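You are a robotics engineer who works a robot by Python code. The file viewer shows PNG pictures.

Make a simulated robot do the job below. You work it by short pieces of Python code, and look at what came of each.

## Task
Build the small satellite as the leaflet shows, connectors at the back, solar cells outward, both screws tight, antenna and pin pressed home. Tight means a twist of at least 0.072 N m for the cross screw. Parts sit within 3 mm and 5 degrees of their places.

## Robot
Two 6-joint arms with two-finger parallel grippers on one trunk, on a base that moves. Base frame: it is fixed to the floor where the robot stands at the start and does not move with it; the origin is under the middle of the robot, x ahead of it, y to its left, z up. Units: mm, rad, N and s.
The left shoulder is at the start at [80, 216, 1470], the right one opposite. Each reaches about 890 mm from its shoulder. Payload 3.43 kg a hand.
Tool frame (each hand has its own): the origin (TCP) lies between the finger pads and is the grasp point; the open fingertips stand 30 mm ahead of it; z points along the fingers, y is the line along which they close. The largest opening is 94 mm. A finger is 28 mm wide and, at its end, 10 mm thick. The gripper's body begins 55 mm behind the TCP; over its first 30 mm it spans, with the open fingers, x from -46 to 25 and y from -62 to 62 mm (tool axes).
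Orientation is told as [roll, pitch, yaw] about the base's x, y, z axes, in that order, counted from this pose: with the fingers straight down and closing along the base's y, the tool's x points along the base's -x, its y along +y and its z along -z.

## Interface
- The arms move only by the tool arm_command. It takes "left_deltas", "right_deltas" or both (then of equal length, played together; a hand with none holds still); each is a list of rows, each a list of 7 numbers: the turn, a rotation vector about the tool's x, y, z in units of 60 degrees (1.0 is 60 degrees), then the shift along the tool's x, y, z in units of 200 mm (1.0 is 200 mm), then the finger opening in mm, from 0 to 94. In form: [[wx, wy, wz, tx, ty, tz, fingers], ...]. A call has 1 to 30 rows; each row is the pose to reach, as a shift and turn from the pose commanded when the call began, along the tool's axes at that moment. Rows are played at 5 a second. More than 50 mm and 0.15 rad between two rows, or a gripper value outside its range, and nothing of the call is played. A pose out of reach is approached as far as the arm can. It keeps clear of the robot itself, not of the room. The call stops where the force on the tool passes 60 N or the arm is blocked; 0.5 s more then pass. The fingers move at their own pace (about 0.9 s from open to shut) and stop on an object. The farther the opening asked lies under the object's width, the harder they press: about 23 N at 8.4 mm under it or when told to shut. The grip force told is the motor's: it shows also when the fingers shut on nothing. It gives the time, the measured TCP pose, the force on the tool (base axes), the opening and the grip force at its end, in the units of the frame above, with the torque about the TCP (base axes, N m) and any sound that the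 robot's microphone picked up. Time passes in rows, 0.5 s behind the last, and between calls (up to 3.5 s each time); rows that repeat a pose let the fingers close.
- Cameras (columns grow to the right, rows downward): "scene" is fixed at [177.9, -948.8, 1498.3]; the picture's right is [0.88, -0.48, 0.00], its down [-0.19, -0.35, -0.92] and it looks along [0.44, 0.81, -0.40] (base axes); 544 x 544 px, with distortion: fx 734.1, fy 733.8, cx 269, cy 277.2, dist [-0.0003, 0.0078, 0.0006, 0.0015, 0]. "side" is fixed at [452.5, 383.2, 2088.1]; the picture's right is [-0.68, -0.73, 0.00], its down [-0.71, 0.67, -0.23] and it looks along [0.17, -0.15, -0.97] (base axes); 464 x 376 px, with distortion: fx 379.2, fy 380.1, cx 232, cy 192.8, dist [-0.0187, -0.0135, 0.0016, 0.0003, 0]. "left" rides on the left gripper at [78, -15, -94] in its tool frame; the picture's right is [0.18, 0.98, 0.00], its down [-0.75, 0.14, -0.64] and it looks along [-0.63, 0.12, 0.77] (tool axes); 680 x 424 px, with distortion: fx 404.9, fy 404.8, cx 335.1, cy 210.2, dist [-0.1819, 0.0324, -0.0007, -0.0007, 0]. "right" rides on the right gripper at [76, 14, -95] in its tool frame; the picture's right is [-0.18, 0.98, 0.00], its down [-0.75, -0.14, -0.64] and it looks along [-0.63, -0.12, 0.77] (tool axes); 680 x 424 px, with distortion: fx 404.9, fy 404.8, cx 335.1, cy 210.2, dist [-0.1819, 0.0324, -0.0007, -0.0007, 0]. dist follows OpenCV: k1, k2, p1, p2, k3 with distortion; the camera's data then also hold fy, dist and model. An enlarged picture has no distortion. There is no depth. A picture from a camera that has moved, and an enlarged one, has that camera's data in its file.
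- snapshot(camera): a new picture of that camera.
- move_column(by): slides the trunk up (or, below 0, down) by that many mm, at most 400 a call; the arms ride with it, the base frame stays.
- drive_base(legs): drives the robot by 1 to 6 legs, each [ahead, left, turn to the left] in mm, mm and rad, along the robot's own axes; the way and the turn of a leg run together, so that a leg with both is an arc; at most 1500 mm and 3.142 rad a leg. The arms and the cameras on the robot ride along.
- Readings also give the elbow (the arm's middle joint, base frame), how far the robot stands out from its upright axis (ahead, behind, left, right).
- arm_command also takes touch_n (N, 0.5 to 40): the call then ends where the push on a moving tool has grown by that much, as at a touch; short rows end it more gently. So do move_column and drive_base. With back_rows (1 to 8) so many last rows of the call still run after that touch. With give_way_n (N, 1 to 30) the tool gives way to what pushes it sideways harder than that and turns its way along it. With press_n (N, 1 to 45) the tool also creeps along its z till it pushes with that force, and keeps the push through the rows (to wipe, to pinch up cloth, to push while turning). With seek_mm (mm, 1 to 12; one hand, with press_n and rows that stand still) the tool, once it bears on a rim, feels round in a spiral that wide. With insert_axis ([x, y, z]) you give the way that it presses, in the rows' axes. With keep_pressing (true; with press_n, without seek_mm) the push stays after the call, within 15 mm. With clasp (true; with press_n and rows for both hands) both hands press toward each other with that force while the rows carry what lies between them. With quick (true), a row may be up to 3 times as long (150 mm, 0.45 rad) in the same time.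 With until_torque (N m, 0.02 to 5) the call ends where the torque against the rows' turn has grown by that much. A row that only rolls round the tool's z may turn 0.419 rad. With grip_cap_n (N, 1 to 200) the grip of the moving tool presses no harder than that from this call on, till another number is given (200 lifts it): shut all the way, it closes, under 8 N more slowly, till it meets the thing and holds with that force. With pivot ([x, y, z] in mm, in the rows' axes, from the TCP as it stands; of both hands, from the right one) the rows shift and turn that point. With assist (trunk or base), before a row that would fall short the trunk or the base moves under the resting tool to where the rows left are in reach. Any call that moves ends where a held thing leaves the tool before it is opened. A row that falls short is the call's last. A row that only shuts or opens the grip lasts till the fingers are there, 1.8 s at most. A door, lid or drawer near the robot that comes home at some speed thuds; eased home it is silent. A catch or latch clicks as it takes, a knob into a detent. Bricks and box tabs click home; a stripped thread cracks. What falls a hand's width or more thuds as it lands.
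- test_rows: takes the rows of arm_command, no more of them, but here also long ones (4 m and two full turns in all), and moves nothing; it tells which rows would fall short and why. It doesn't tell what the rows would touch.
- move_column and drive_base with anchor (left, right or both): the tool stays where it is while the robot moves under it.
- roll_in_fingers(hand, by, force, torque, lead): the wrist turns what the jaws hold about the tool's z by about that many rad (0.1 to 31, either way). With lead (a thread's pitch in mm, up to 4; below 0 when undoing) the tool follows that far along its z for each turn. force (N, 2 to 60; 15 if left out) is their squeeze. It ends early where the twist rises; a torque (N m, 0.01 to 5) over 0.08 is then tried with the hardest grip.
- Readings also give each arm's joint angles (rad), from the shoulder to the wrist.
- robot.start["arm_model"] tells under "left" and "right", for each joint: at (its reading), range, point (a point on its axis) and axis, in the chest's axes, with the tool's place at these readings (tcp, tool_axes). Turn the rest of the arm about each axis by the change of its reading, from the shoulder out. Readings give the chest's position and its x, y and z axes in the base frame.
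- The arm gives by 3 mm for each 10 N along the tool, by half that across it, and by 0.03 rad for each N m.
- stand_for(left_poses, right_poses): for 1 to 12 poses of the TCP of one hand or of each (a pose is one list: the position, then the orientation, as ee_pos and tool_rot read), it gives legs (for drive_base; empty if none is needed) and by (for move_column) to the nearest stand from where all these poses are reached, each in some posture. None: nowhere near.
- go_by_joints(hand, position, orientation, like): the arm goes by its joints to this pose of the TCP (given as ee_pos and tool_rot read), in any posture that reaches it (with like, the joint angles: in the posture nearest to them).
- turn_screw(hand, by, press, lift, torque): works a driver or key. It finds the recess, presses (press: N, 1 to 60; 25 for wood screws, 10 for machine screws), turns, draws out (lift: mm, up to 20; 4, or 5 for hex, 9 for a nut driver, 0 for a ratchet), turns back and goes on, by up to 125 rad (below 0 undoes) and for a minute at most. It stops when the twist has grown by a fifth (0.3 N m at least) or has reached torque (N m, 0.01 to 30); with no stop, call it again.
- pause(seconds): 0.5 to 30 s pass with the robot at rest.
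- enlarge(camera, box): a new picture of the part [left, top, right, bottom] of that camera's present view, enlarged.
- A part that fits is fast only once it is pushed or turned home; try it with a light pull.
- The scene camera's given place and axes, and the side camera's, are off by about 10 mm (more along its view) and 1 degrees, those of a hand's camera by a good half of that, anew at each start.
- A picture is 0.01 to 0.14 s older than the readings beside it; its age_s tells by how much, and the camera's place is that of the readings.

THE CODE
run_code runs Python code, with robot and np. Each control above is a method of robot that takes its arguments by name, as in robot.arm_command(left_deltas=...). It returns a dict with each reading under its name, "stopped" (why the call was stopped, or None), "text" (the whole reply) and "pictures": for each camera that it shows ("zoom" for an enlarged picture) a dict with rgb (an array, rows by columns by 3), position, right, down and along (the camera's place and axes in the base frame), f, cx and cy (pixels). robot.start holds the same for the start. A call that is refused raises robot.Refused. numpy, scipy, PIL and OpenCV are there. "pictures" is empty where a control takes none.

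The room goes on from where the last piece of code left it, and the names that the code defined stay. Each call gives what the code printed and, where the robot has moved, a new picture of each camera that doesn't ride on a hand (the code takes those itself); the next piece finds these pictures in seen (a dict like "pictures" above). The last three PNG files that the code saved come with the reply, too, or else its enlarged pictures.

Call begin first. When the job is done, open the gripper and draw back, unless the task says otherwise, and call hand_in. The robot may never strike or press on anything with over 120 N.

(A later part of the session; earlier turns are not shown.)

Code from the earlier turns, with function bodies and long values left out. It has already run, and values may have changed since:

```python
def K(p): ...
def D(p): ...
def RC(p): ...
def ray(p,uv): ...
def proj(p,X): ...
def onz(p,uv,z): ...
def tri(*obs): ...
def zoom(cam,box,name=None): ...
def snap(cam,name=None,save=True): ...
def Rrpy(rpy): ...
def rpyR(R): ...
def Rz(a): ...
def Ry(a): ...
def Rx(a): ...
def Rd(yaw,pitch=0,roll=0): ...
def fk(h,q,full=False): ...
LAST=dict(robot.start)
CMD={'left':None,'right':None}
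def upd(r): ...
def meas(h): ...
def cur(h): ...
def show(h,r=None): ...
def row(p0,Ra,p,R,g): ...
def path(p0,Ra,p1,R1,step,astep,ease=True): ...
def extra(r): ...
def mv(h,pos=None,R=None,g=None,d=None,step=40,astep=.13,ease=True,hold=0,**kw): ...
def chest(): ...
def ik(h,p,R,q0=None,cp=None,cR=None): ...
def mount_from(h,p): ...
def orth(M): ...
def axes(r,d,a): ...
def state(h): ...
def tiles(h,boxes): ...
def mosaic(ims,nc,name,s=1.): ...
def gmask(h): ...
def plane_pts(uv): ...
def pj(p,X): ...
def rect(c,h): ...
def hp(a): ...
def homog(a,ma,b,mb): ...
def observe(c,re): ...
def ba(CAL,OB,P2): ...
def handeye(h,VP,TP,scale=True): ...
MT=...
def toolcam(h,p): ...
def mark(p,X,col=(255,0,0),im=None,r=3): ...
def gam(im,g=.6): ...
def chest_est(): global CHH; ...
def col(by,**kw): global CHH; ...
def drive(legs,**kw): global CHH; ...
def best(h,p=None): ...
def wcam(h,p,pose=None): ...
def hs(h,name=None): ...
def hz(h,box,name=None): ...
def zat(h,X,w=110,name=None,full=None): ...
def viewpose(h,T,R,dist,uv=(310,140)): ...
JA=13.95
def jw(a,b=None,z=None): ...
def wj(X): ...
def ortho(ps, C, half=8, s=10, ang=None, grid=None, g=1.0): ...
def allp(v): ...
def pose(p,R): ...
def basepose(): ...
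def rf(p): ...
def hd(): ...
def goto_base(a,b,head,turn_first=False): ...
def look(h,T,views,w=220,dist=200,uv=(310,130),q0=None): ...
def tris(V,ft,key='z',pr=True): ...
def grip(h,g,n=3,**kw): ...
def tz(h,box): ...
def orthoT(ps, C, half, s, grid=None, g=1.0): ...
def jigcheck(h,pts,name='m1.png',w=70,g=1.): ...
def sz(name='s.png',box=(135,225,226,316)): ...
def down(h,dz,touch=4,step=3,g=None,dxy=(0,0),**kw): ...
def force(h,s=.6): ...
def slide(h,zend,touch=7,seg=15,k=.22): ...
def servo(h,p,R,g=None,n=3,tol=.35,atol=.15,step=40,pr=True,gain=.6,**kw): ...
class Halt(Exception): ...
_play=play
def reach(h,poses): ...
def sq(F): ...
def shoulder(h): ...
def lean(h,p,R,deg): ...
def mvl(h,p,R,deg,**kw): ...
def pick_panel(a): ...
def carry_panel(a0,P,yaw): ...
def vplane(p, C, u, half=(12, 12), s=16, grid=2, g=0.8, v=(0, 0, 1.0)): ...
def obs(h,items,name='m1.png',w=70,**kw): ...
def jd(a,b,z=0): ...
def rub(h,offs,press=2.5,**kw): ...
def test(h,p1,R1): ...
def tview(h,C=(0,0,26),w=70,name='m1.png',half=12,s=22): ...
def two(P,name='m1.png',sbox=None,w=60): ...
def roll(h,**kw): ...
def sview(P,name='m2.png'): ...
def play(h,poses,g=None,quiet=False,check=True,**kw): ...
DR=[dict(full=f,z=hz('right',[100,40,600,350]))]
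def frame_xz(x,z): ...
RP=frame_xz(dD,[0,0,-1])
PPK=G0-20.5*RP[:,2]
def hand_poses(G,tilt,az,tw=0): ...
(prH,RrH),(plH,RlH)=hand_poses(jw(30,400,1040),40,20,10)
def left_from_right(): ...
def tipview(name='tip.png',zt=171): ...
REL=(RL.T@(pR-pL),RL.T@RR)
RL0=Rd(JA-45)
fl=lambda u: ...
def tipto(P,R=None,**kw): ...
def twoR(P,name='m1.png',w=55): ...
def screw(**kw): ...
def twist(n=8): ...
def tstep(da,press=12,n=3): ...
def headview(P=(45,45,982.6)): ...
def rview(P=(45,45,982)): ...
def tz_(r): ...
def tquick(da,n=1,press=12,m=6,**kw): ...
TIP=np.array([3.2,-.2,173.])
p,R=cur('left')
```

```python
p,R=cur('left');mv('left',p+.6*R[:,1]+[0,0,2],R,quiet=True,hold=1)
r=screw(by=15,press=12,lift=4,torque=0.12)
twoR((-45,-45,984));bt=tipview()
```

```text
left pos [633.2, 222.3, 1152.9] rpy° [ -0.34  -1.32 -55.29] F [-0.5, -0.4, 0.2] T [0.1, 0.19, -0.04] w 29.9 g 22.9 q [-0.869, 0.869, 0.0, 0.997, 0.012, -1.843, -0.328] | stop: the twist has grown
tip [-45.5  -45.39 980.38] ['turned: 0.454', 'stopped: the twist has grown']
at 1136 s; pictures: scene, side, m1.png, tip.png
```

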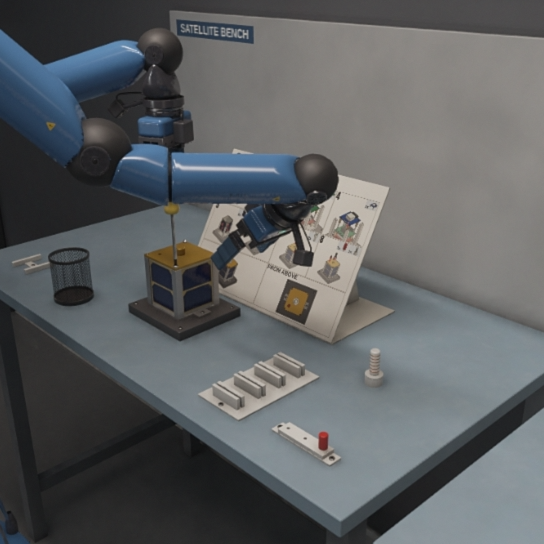

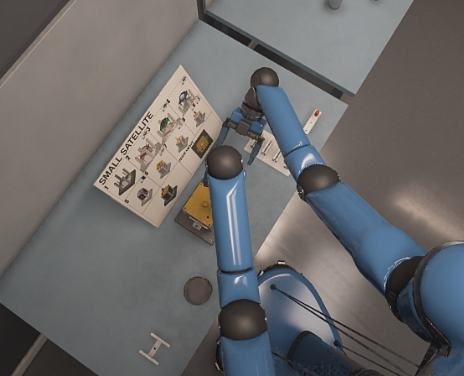

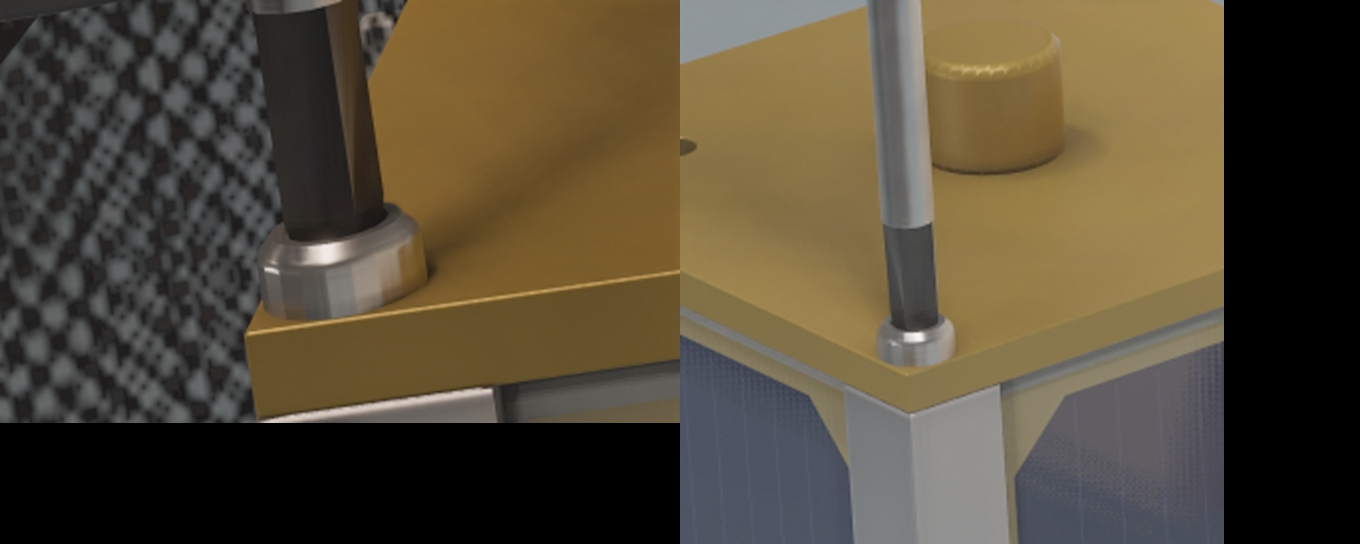

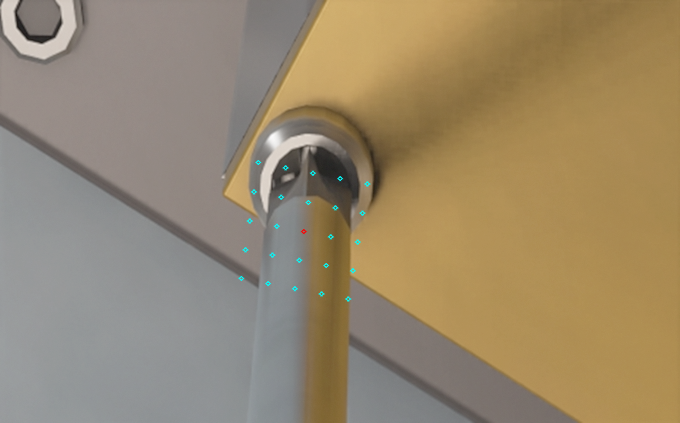

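```python
def tquick(da,n=1,press=12,m=3,**kw):
    rows=[[0,0,da*(k+1)/n/np.radians(60),0,0,0,0] for k in range(n)]
    r=upd(robot.arm_command(left_deltas=rows,press_n=press,keep_pressing=True,pivot=[float(v) for v in TIP],**kw));CMD['left']=None
    out=[tz_(r)];st=r['stopped'];ex=[e for e in extra(r) if 'joints allow' not in e]
    for i in range(m):
        r=upd(robot.pause(seconds=.5));out.append(tz_(r));ex+=extra(r)
    print(round(np.degrees(r['left_tool_rot'][2]),1),out,r['left_ft_force'],st,ex);return out
tquick(0,n=6);hv=[headview((-45,-45,982.6))]
for i in range(5):
    o=tquick(.07);hv.append(headview((-45,-45,982.6)))
    if o[0]>.14: break
mosaic(hv,3,'m1.png',.8)
```

```text
-55.1 [0.001, -0.009, 0.031, 0.052] [-1.4, 0.1, 11.8] None []
-59.3 [0.142, 0.011, 0.003, 0.012] [-1.6, -0.3, 10.3] None []
at 1141 s; pictures: scene, side, m1.png
```

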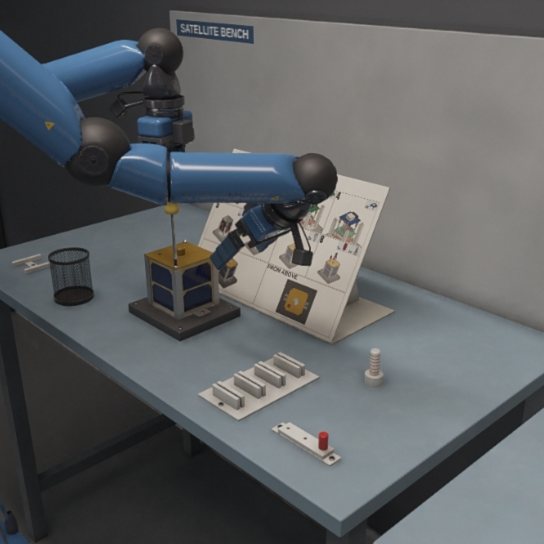

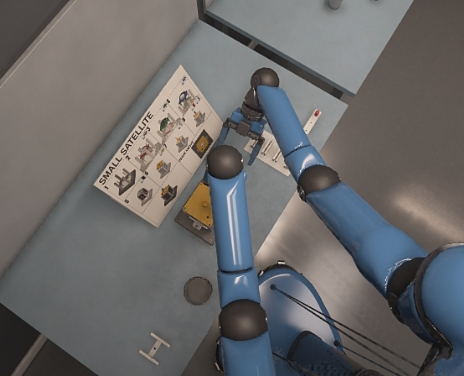

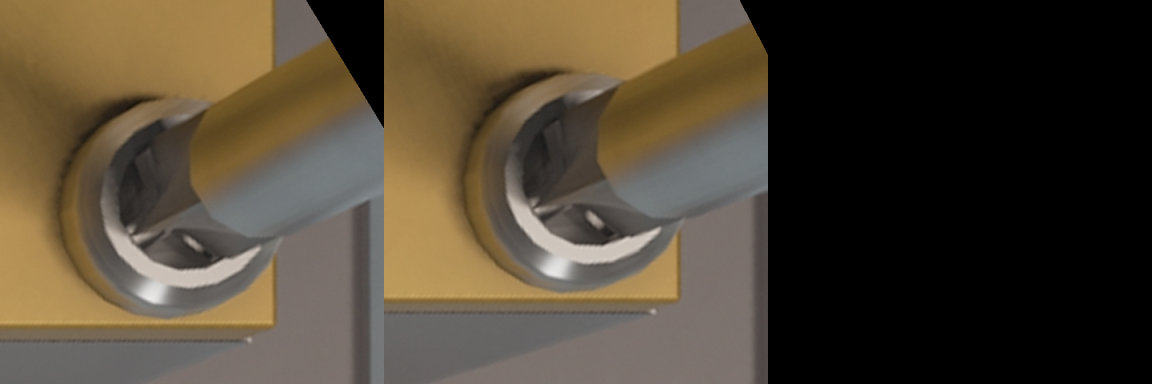

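```python
for i in range(3):
    o=tquick(.07);hv.append(headview((-45,-45,982.6)))
    if o[0]>.2: break
mosaic(hv,3,'m1.png',.8)
```

```text
-63.2 [0.11, -0.02, 0.022, -0.019] [-1.3, 1.5, 12.0] None []
-67.4 [0.132, 0.07, 0.039, 0.05] [-1.2, 0.2, 11.8] None []
-71.3 [0.129, 0.11, 0.09, 0.06] [-1.2, 1.0, 10.7] None []
at 1148 s; pictures: scene, side, m1.png
```

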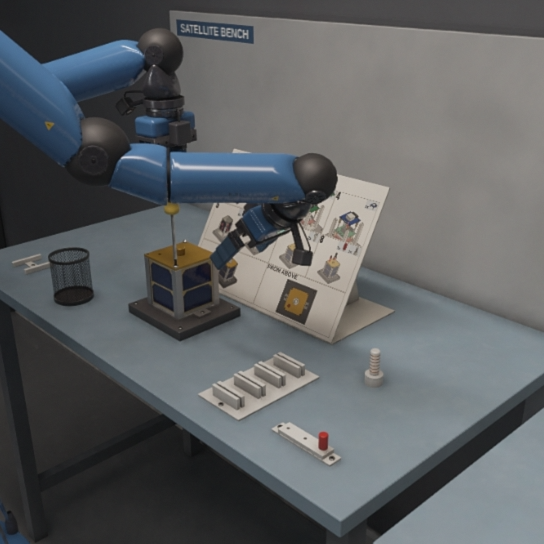

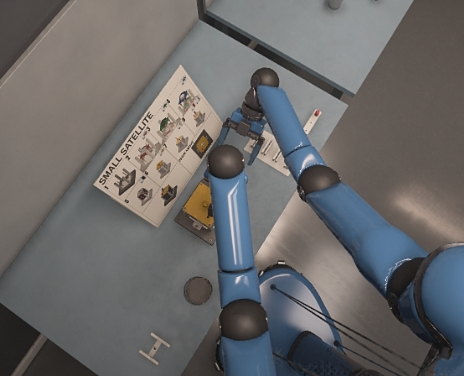

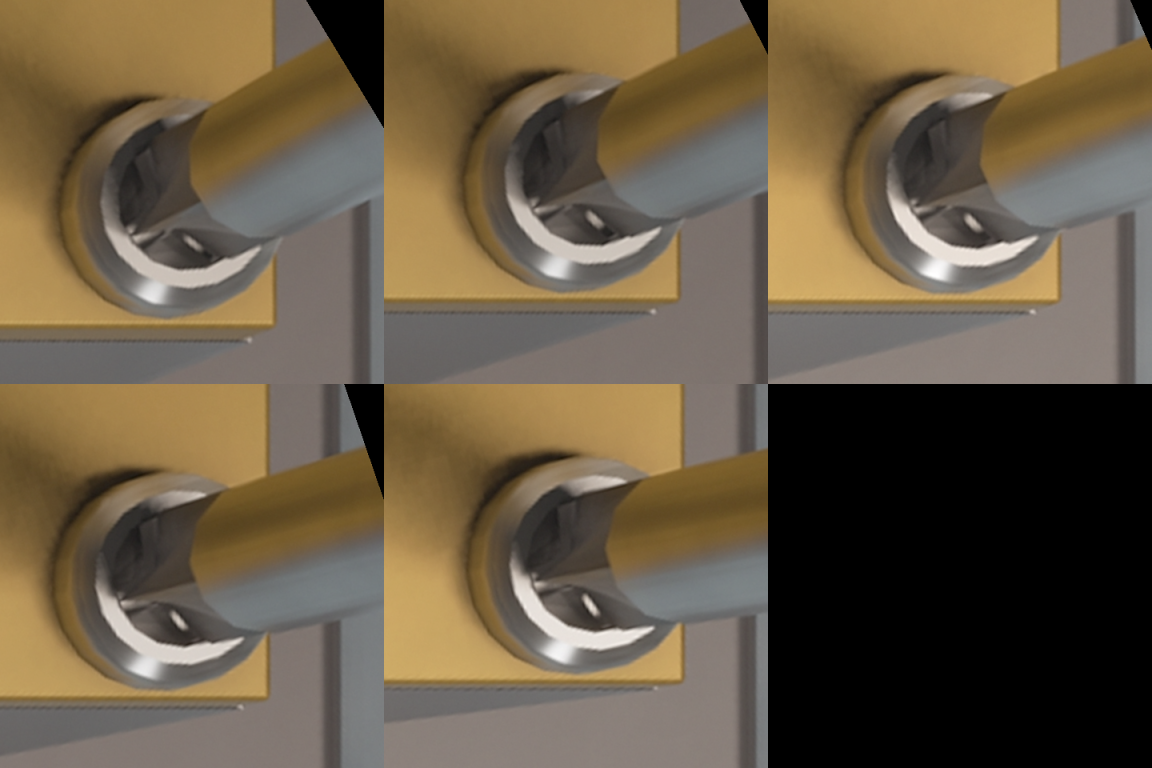

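```python
def resync(h):
    CMD[h]=None
p,R=meas('left');r=_play('left',path(p,R,p+[0,0,30],R,8,.1),quiet=True);CMD['left']=None;show('left')
mosaic([rview((-45,-45,981)),rview((45,45,981))],2,'m1.png')
mv('left',jw(-20,-20,1185),RL0,quiet=True,step=20);CMD['left']=None
mv('left',jw(150,260,1185),RL0,quiet=True,step=25)
mvl('left',jw(120,300,1160),RL0,12,quiet=True,step=25,astep=.08)
mvl('right',jw(-60,-220,1100),Rd(JA+30),20,quiet=True)
goto_base(-518,292,0)
print(wj(best('left')[0]),wj(best('right')[0]))
mv('left',plH,RlH,quiet=True,step=25,astep=.08,hold=1);CMD['left']=None
pL,RL=best('left');pR=pL+RL@REL[0];RR=RL@REL[1];print(wj(pL),wj(pR),wj(prH))
bt=tipview()
```

```text
left pos [633.1, 218.2, 1176.2] rpy° [  0.4   -1.38 -71.33] F [-0.3, -0.1, -0.4] T [0.02, -0.03, 0.0] w 29.9 g 23.2 q [-0.874, 0.89, 0.0, 1.03, 0.009, -1.895, -0.602] | stop: None
base [91.2, 436.3, 0.237] chest [91.7, 443.8, 1507.4] None []
base in jig [-516.83  301.49] -0.32924821977637286
[ 122.74  382.72 1162.78] [ -56.83 -133.52 1103.66]
[  18.41  429.58 1071.77] [  31.54  380.1  1054.83] [  31.09  386.59 1055.47]
at 1167 s; pictures: scene, side, m1.png, tip.png
```

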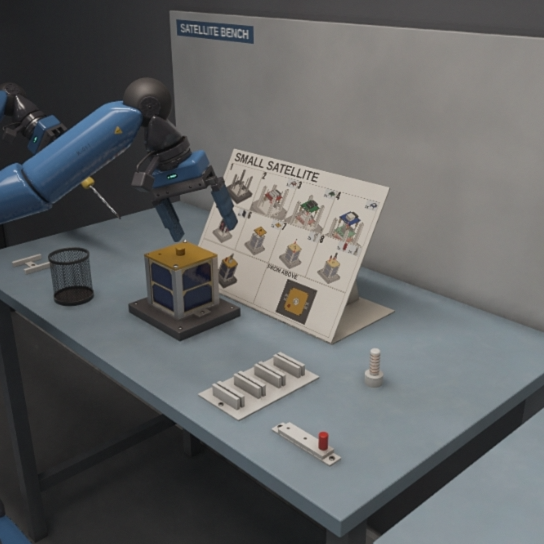

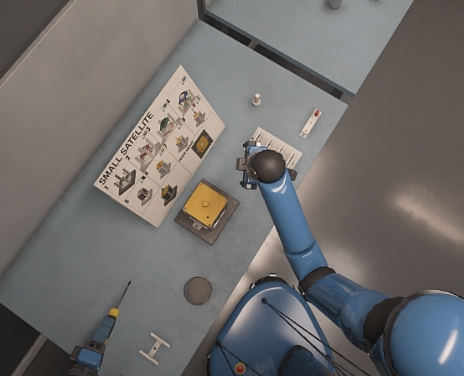

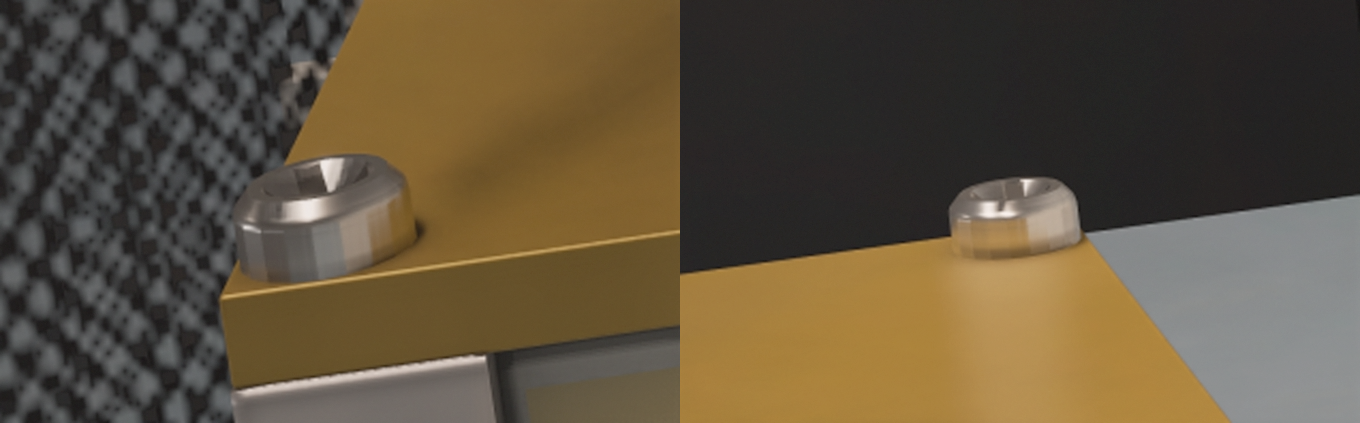

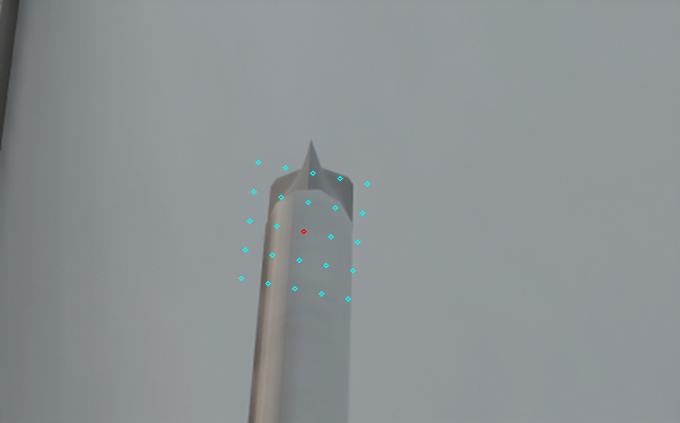

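```python
mvl('right',jw(-30,150,1115),Rd(JA+60),20,g=50,quiet=True)
pR=pR+RL[:,0]*.6
mv('right',pR-70*RR[:,2],RR,quiet=True)
r=mv('right',pR-20*RR[:,2],RR,quiet=True,step=10,touch_n=4);print(r['stopped'])
servo('right',pR,RR,step=6,touch_n=4)
b=tz('right',[150,0,550,330]);mosaic([orthoT(b,(-20,0,20.5),(30,75),4,grid=5,g=.7),gam(snap('left',save=False)['rgb'],.7)],2,'m3.png')
```

```text
None
servo 3 jig [  30.88  378.87 1053.96] err [0.08 1.09 0.79] rot err [0.08 0.02 0.25] F [0.4, 0.3, 0.8]
at 1179 s; pictures: scene, side, m3.png
```

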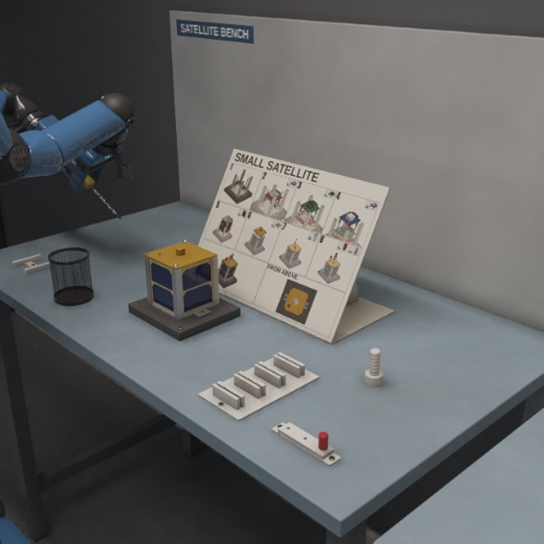

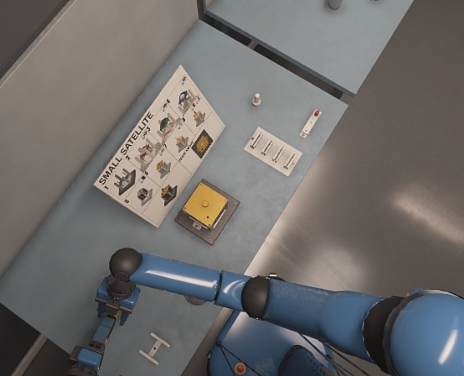

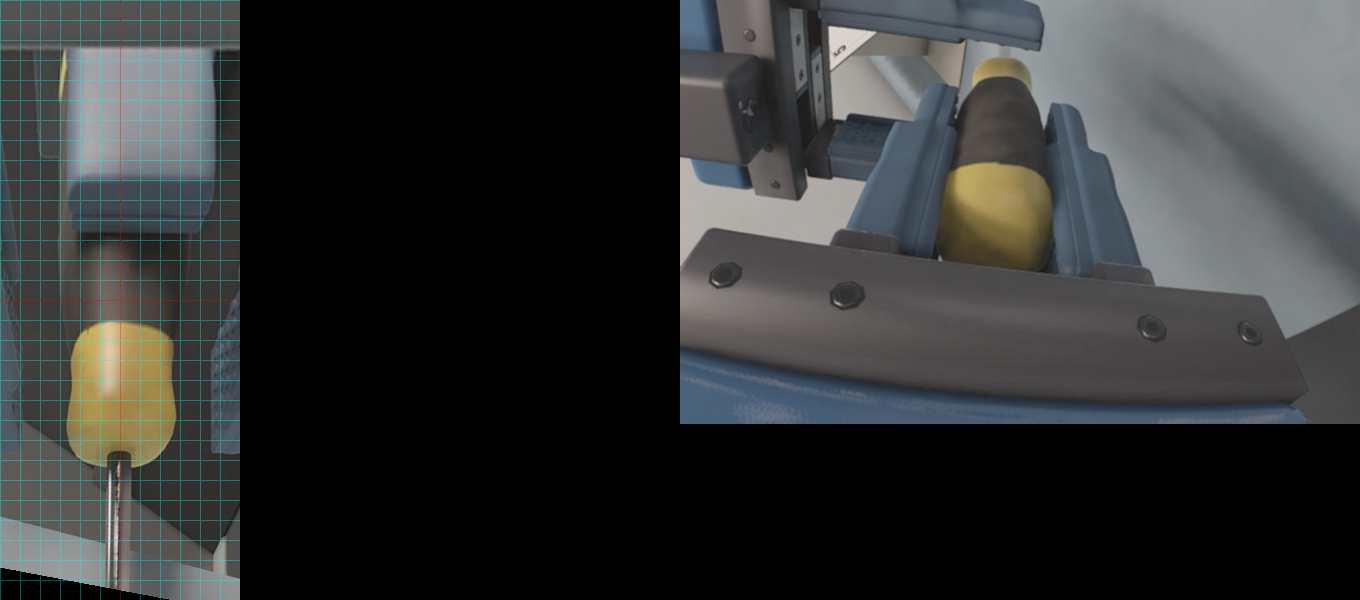

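```python
grip('right',0,n=5)
assert 24<LAST['right_grip_width']<32 and LAST['right_grasp_force']>18
grip('left',52,n=4)
p,R=cur('left');mv('left',p-88*R[:,2],R,quiet=True,step=14)
mv('left',jw(-30,600,1085),Rd(JA+10,-30,-25),quiet=True)
mv('left',rf((400,480,-380)),Rd(hd()+35,-25),quiet=True,g=94)
mv('right',PPK+[0,0,150],RP,quiet=True,step=25,astep=.08)
col(-85)
servo('right',PPK+[0,0,12],RP,step=15,touch_n=4,n=2)
b=tz('right',[150,0,550,330]);mosaic([orthoT(b,(-20,0,20.5),(30,75),4,grid=5,g=.7)],1,'m1.png')
s=sz(box=(30,200,130,300))
```

```text
grip 28.2 23.0 F [1.0, 0.6, 0.7] T [0.03, -0.04, 0.04] None []
grip 52.1 0.0 F [-0.3, -0.6, 0.6] T [0.02, 0.01, 0.03] None []
chest [92.0, 437.1, 1425.0] None []
servo 2 jig [ 11.94 445.91 894.71] err [-0.38  0.01  0.17] rot err [ 0.32 -0.25 -0.3 ] F [0.2, -0.3, 1.0]
at 1196 s; pictures: scene, side, m1.png, s.png
```

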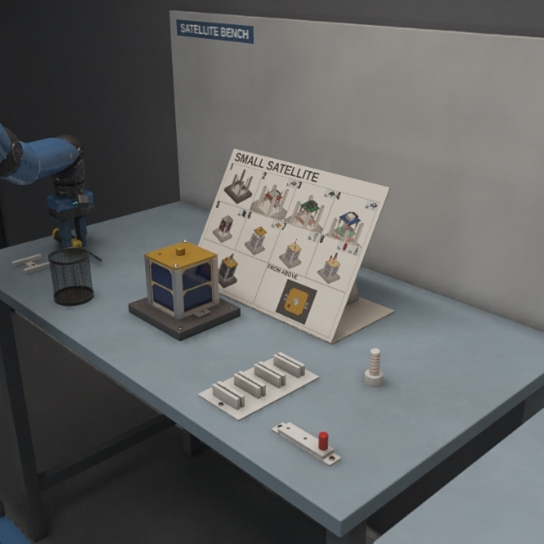

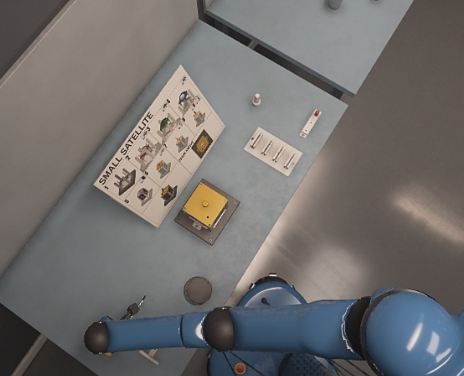

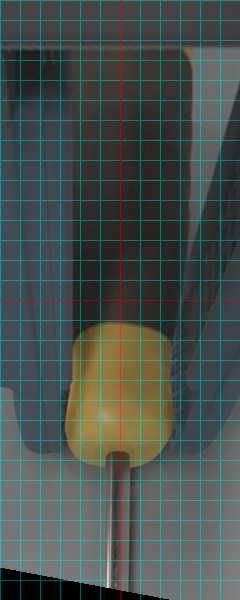

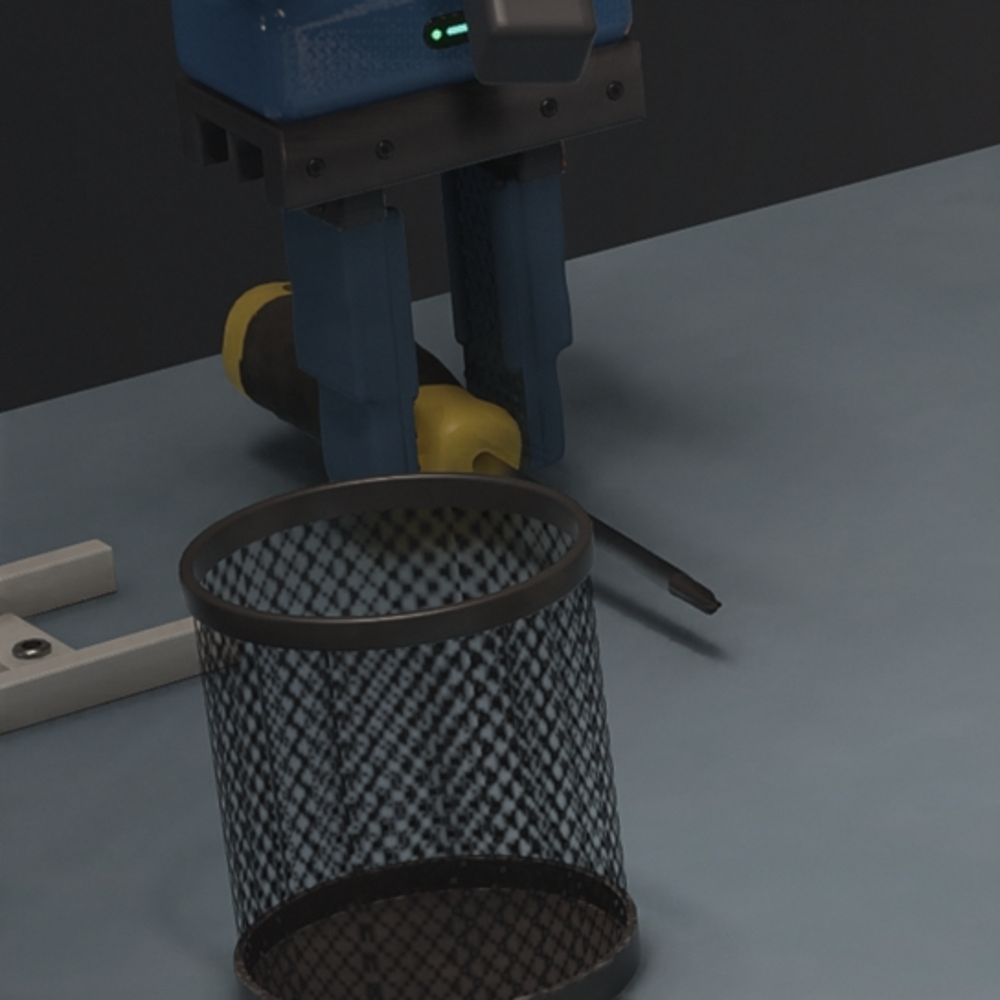

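```python
r=down('right',17,3,1.5)
grip('right',48,n=5)
mv('right',d=(0,0,60),step=15,quiet=True)
mv('right',jw(10,385,965),Rd(JA+90,-3),quiet=True,hold=2,g=94)
zz=hz('right',[150,0,550,280])
mosaic([ortho(DR[1]['z'],jw(11,430,866),(110,25),6,grid=5,g=.7),ortho(zz,jw(11,430,866),(110,25),6,grid=5,g=.7)],1,'m1.png')
```

```text
down-> [ 11.8  446.07 884.74] F [-0.7, 0.0, 0.3] T [-0.04, 0.0, -0.04] | stopped in row 10 (right hand): the force on the tool changed by as much as []
grip 47.9 0.1 F [0.6, -1.3, 0.1] T [0.0, 0.04, 0.01] None []
at 1203 s; pictures: scene, side, m1.png
```

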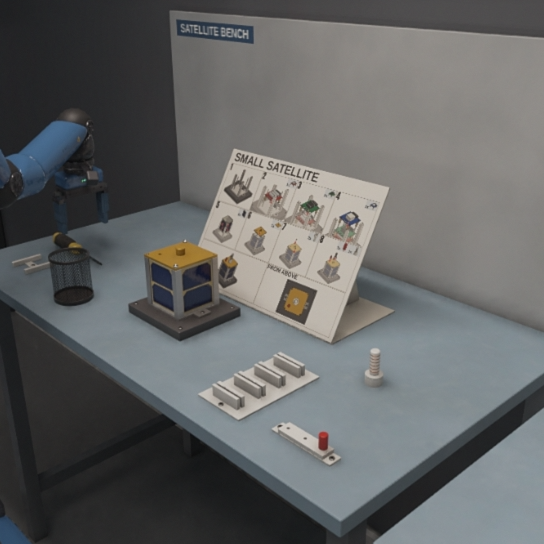

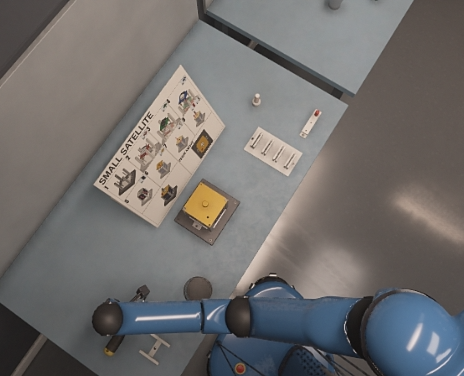

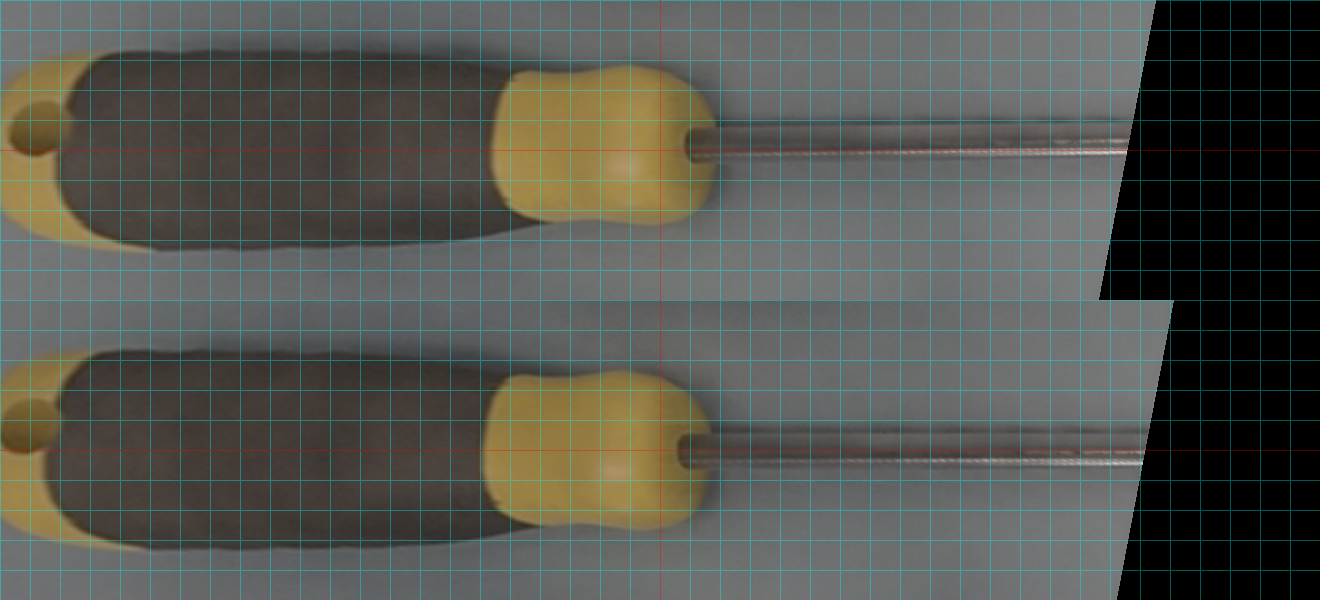

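```python
mv('right',d=(0,0,35),quiet=True)
col(75)
mvl('right',jw(-30,150,1105),Rd(JA+45),20,quiet=True)
mv('right',rf((380,-280,-400)),Rd(hd(),-20),quiet=True)
mv('left',rf((390,330,-390)),Rd(hd()+15,-25),quiet=True)
goto_base(-555,-55,0)
print(wj(best('left')[0]),wj(best('right')[0]),wj(shoulder('left')),wj(shoulder('right')))
col(-50)
AV=look('right',jw(70,-420,880),[(0,-35,0,230),(45,-15,0,230),(-45,-10,0,230)],w=260,uv=(350,150))
mosaic([v['z']['rgb'] for v in AV],2,'m2.png')
```

```text
chest [93.1, 436.1, 1498.8] None []
base [147.1, 79.7, 0.235] chest [143.6, 76.2, 1499.6] None []
base in jig [-555.08  -67.78] -0.25281374519494193
[-164.91  260.65 1108.94] [-176.87 -349.62 1095.96] [-474.13  147.85 1500.13] [-476.03 -284.12 1499.14]
chest [142.3, 81.0, 1451.7] None []
at 1224 s; pictures: scene, side, m2.png
```

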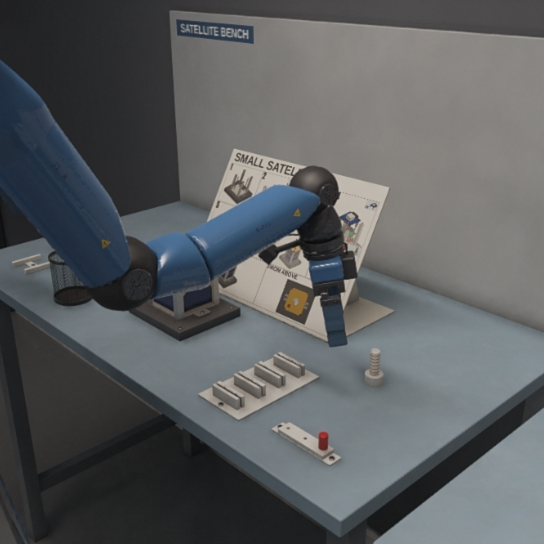

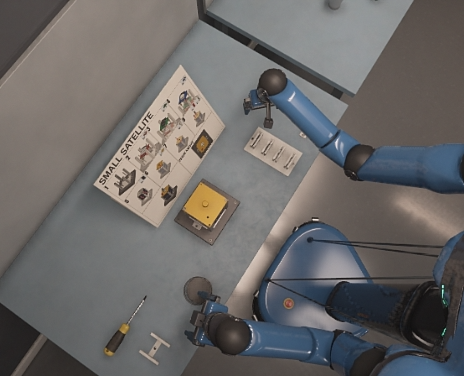

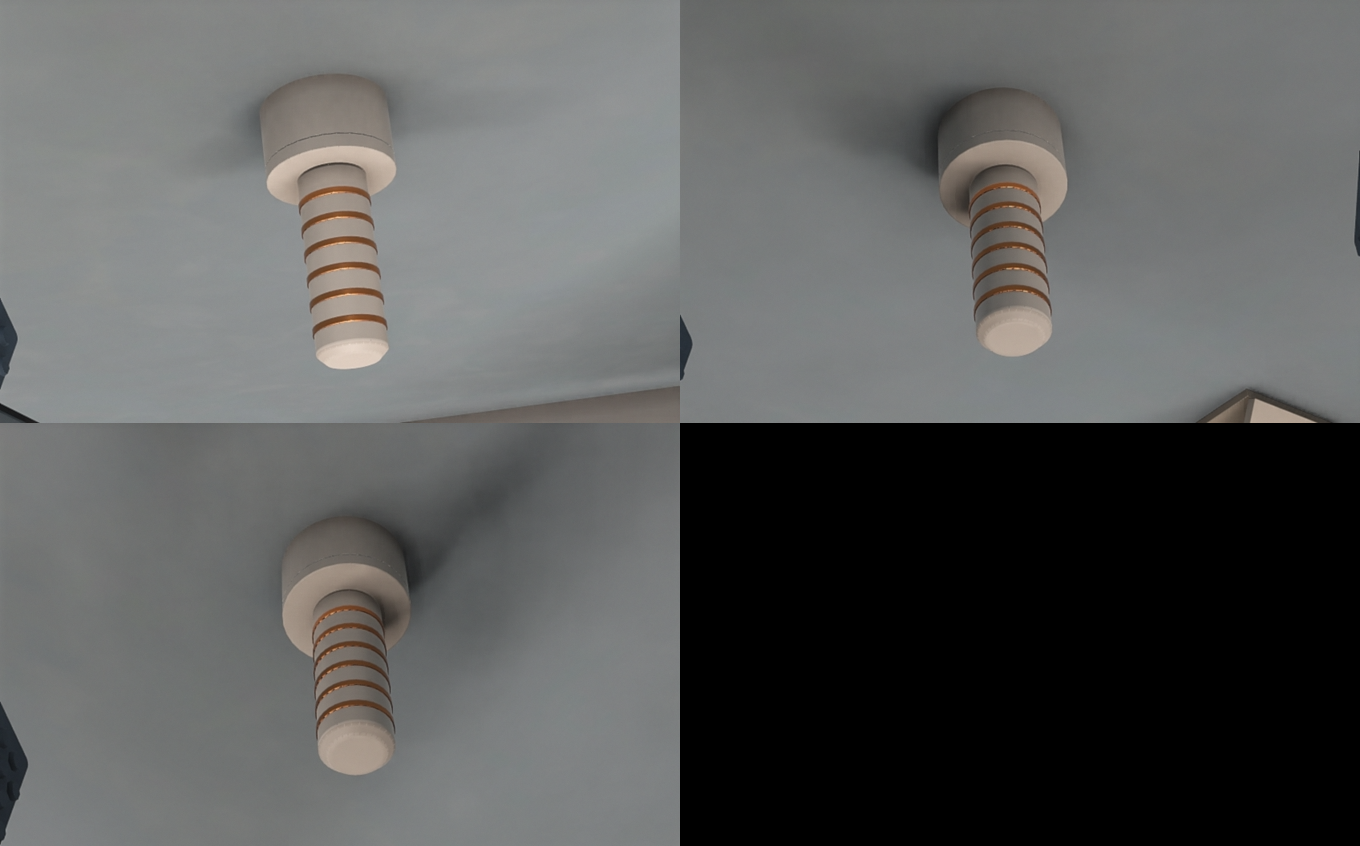

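```python
AF=tris(AV,{'top':{0:(352,357),1:(334,336),2:(357,329)},'foot':{0:(331,177),1:(323,184),2:(346,187)}})
mosaic([vplane(AV[0]['z'],(wj(AF['top'])[0],wj(AF['top'])[1],880),(0,-1,0),half=(22,40),s=10,grid=5)],1,'m1.png')
PN=jw(-129.2,-494.9,886.1)
mvl('right',jw(-60,-470,985),Rd(JA+20),5,quiet=True)
mv('right',PN+[0,0,55],Rd(JA+90),g=30,quiet=True)
servo('right',PN+[0,0,12],Rd(JA+90),step=8,touch_n=4)
b0=tview('right',(0,0,12),w=150,name='m2.png',half=14,s=18)
```

```text
top [  73.45 -420.58  911.24] [0.11, 0.29, 0.21]
foot [  73.2  -420.47  867.06] [0.81, 0.76, 0.37]
servo 3 jig [-128.35 -495.03  898.81] err [-0.85  0.13 -0.71] rot err [-0.12  0.12  0.03] F [-0.7, 0.4, 0.2]
at 1234 s; pictures: scene, side, m1.png, m2.png
```

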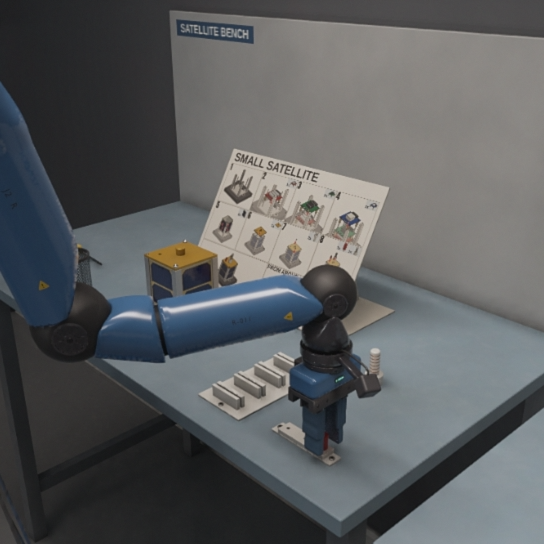

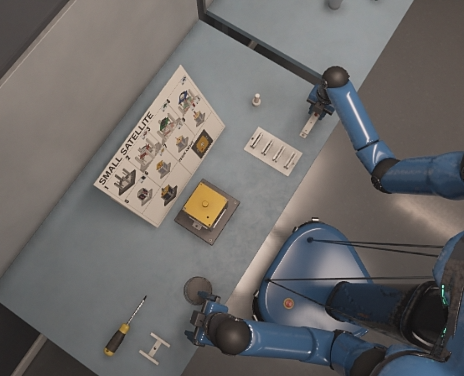

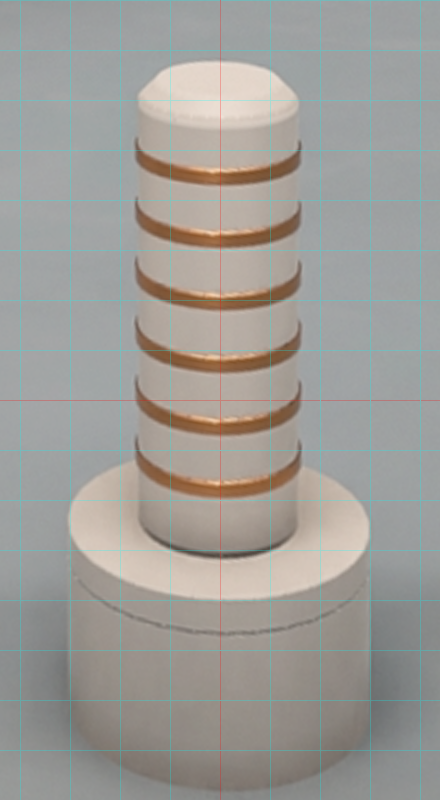

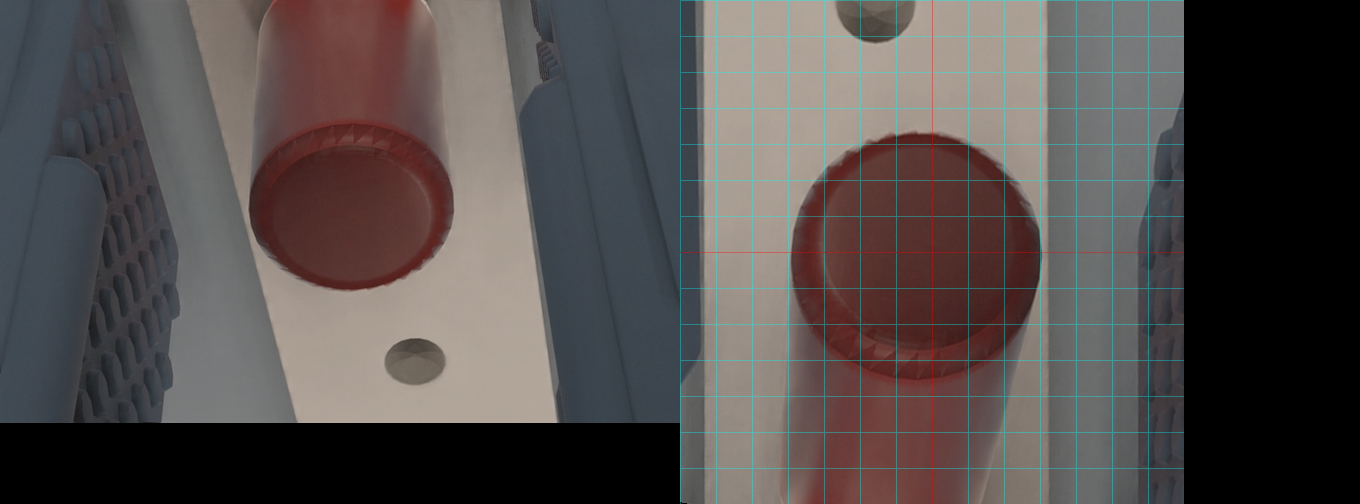

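```python
p,R=cur('right');mv('right',p+.6*R[:,1],R,quiet=True)
grip('right',0,n=4)
r=mv('right',d=(0,0,25),step=4,ease=False,hold=1,touch_n=12)
b1=tview('right',(0,0,12),w=150,name='m2.png',half=14,s=18)
mv('right',d=(0,0,25),quiet=True)
col(50)
mvl('right',jw(-80,-300,1050),Rd(JA+60),8,quiet=True)
mvl('right',jw(-40,-100,1060),Rd(JA+45),5,quiet=True)
mv('right',jw(-28,28,1055),Rd(JA+45),quiet=True)
T=jw(-15,15,990)
R=Rd(JA-60,-50);p=viewpose('left',T,R,330,(310,120));print(wj(p),wj(p+R@MT['left'][0]))
mv('left',p,R,quiet=True,hold=1)
two((-28,28,995),w=80)
```

```text
grip 12.6 23.0 F [-2.2, -0.4, 0.5] T [0.0, 0.01, -0.06] None []
right pos [660.3, -236.0, 923.3] rpy° [  0.23   0.29 103.88] F [0.6, -0.7, 0.7] T [-0.02, 0.04, 0.0] w 12.6 g 22.7 q [0.548, 0.148, 0.0, 1.63, -0.007, -1.78, -2.122] | stop: None
["right joints allow a turn about the tool's z of: [5.061, -0.873]"]
chest [142.5, 80.5, 1499.1] None []
[-118.1   190.94 1050.73] [-183.93  289.97 1058.94]
at 1250 s; pictures: scene, side, m2.png, m1.png
```

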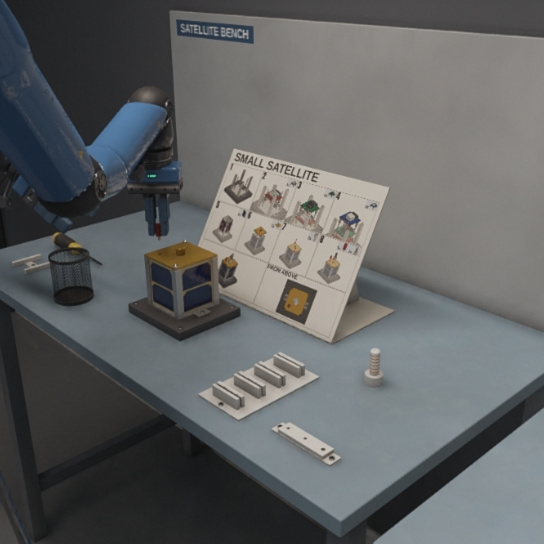

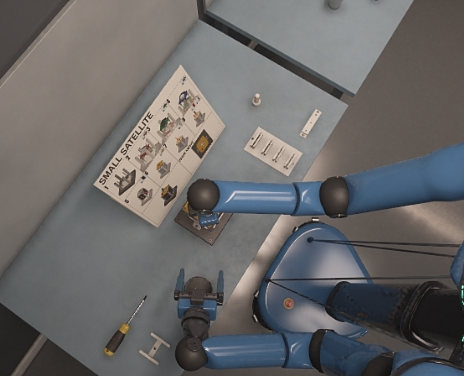

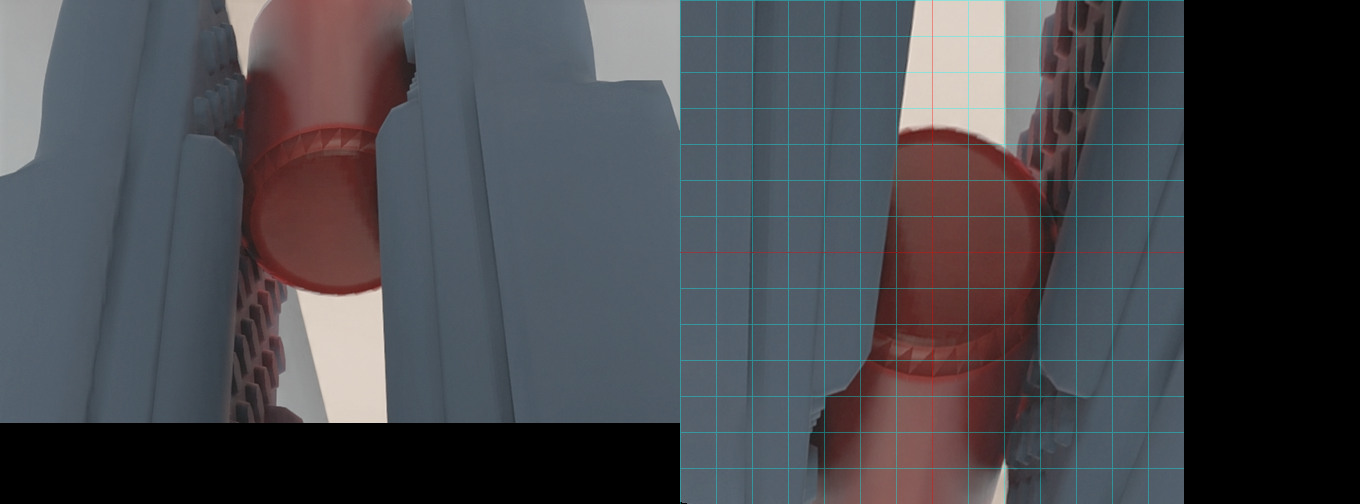

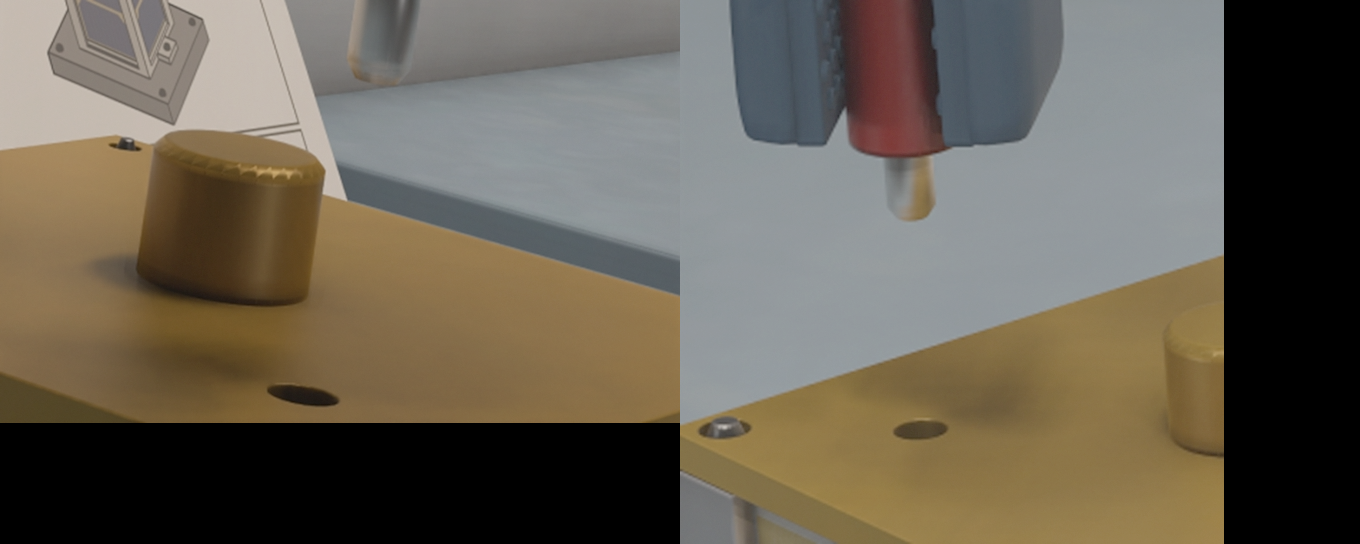

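```python
servo('right',jw(-27.8,27.6,1027),Rd(JA+45),step=8,touch_n=3)
two((-28,28,983),w=60)
```

```text
servo 3 jig [ -26.72   28.23 1027.1 ] err [-1.08 -0.63 -0.1 ] rot err [-0.11  0.05  0.08] F [0.5, -0.4, -0.1]
at 1253 s; pictures: scene, side, m1.png
```

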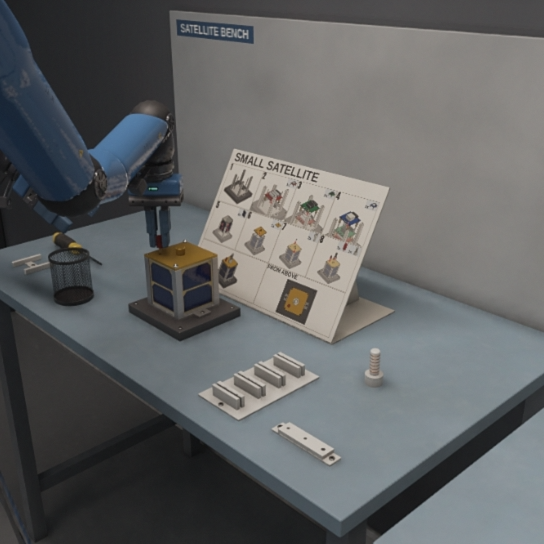

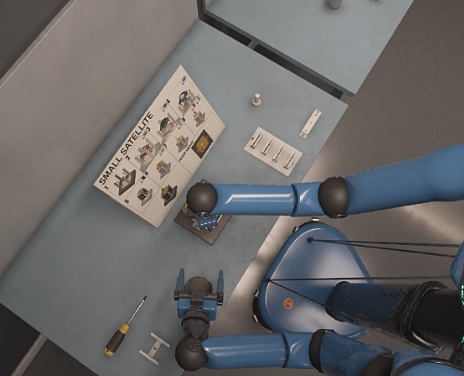

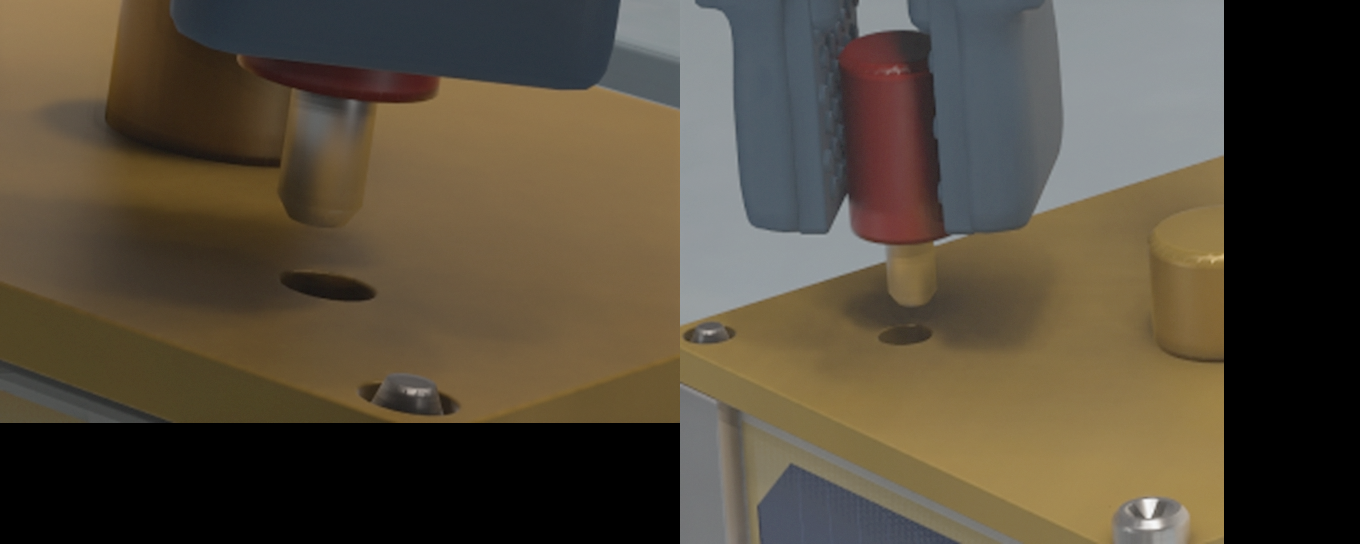

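```python
p0,R=cur('right')
ps=[(p0+jd(-1.2,-.1,-1),R),(p0+jd(-1.2,-.1,-2),R)]+[(p0+jd(-1.2,-.1,-2-k),R) for k in range(1,14)]
r=play('right',ps,touch_n=4,quiet=True);print(wj(best('right')[0]),r['right_ft_force'],r['stopped'],extra(r))
print(force('right'))
two((-28,28,983),w=60)
```

```text
[ -27.52   28.8  1012.61] [1.2, 2.3, 1.2] None ["right joints allow a turn about the tool's z of: [3.142, -2.793]", 'heard: snap']
[0.73 1.37 1.06]
at 1257 s; pictures: scene, side, m1.png
```

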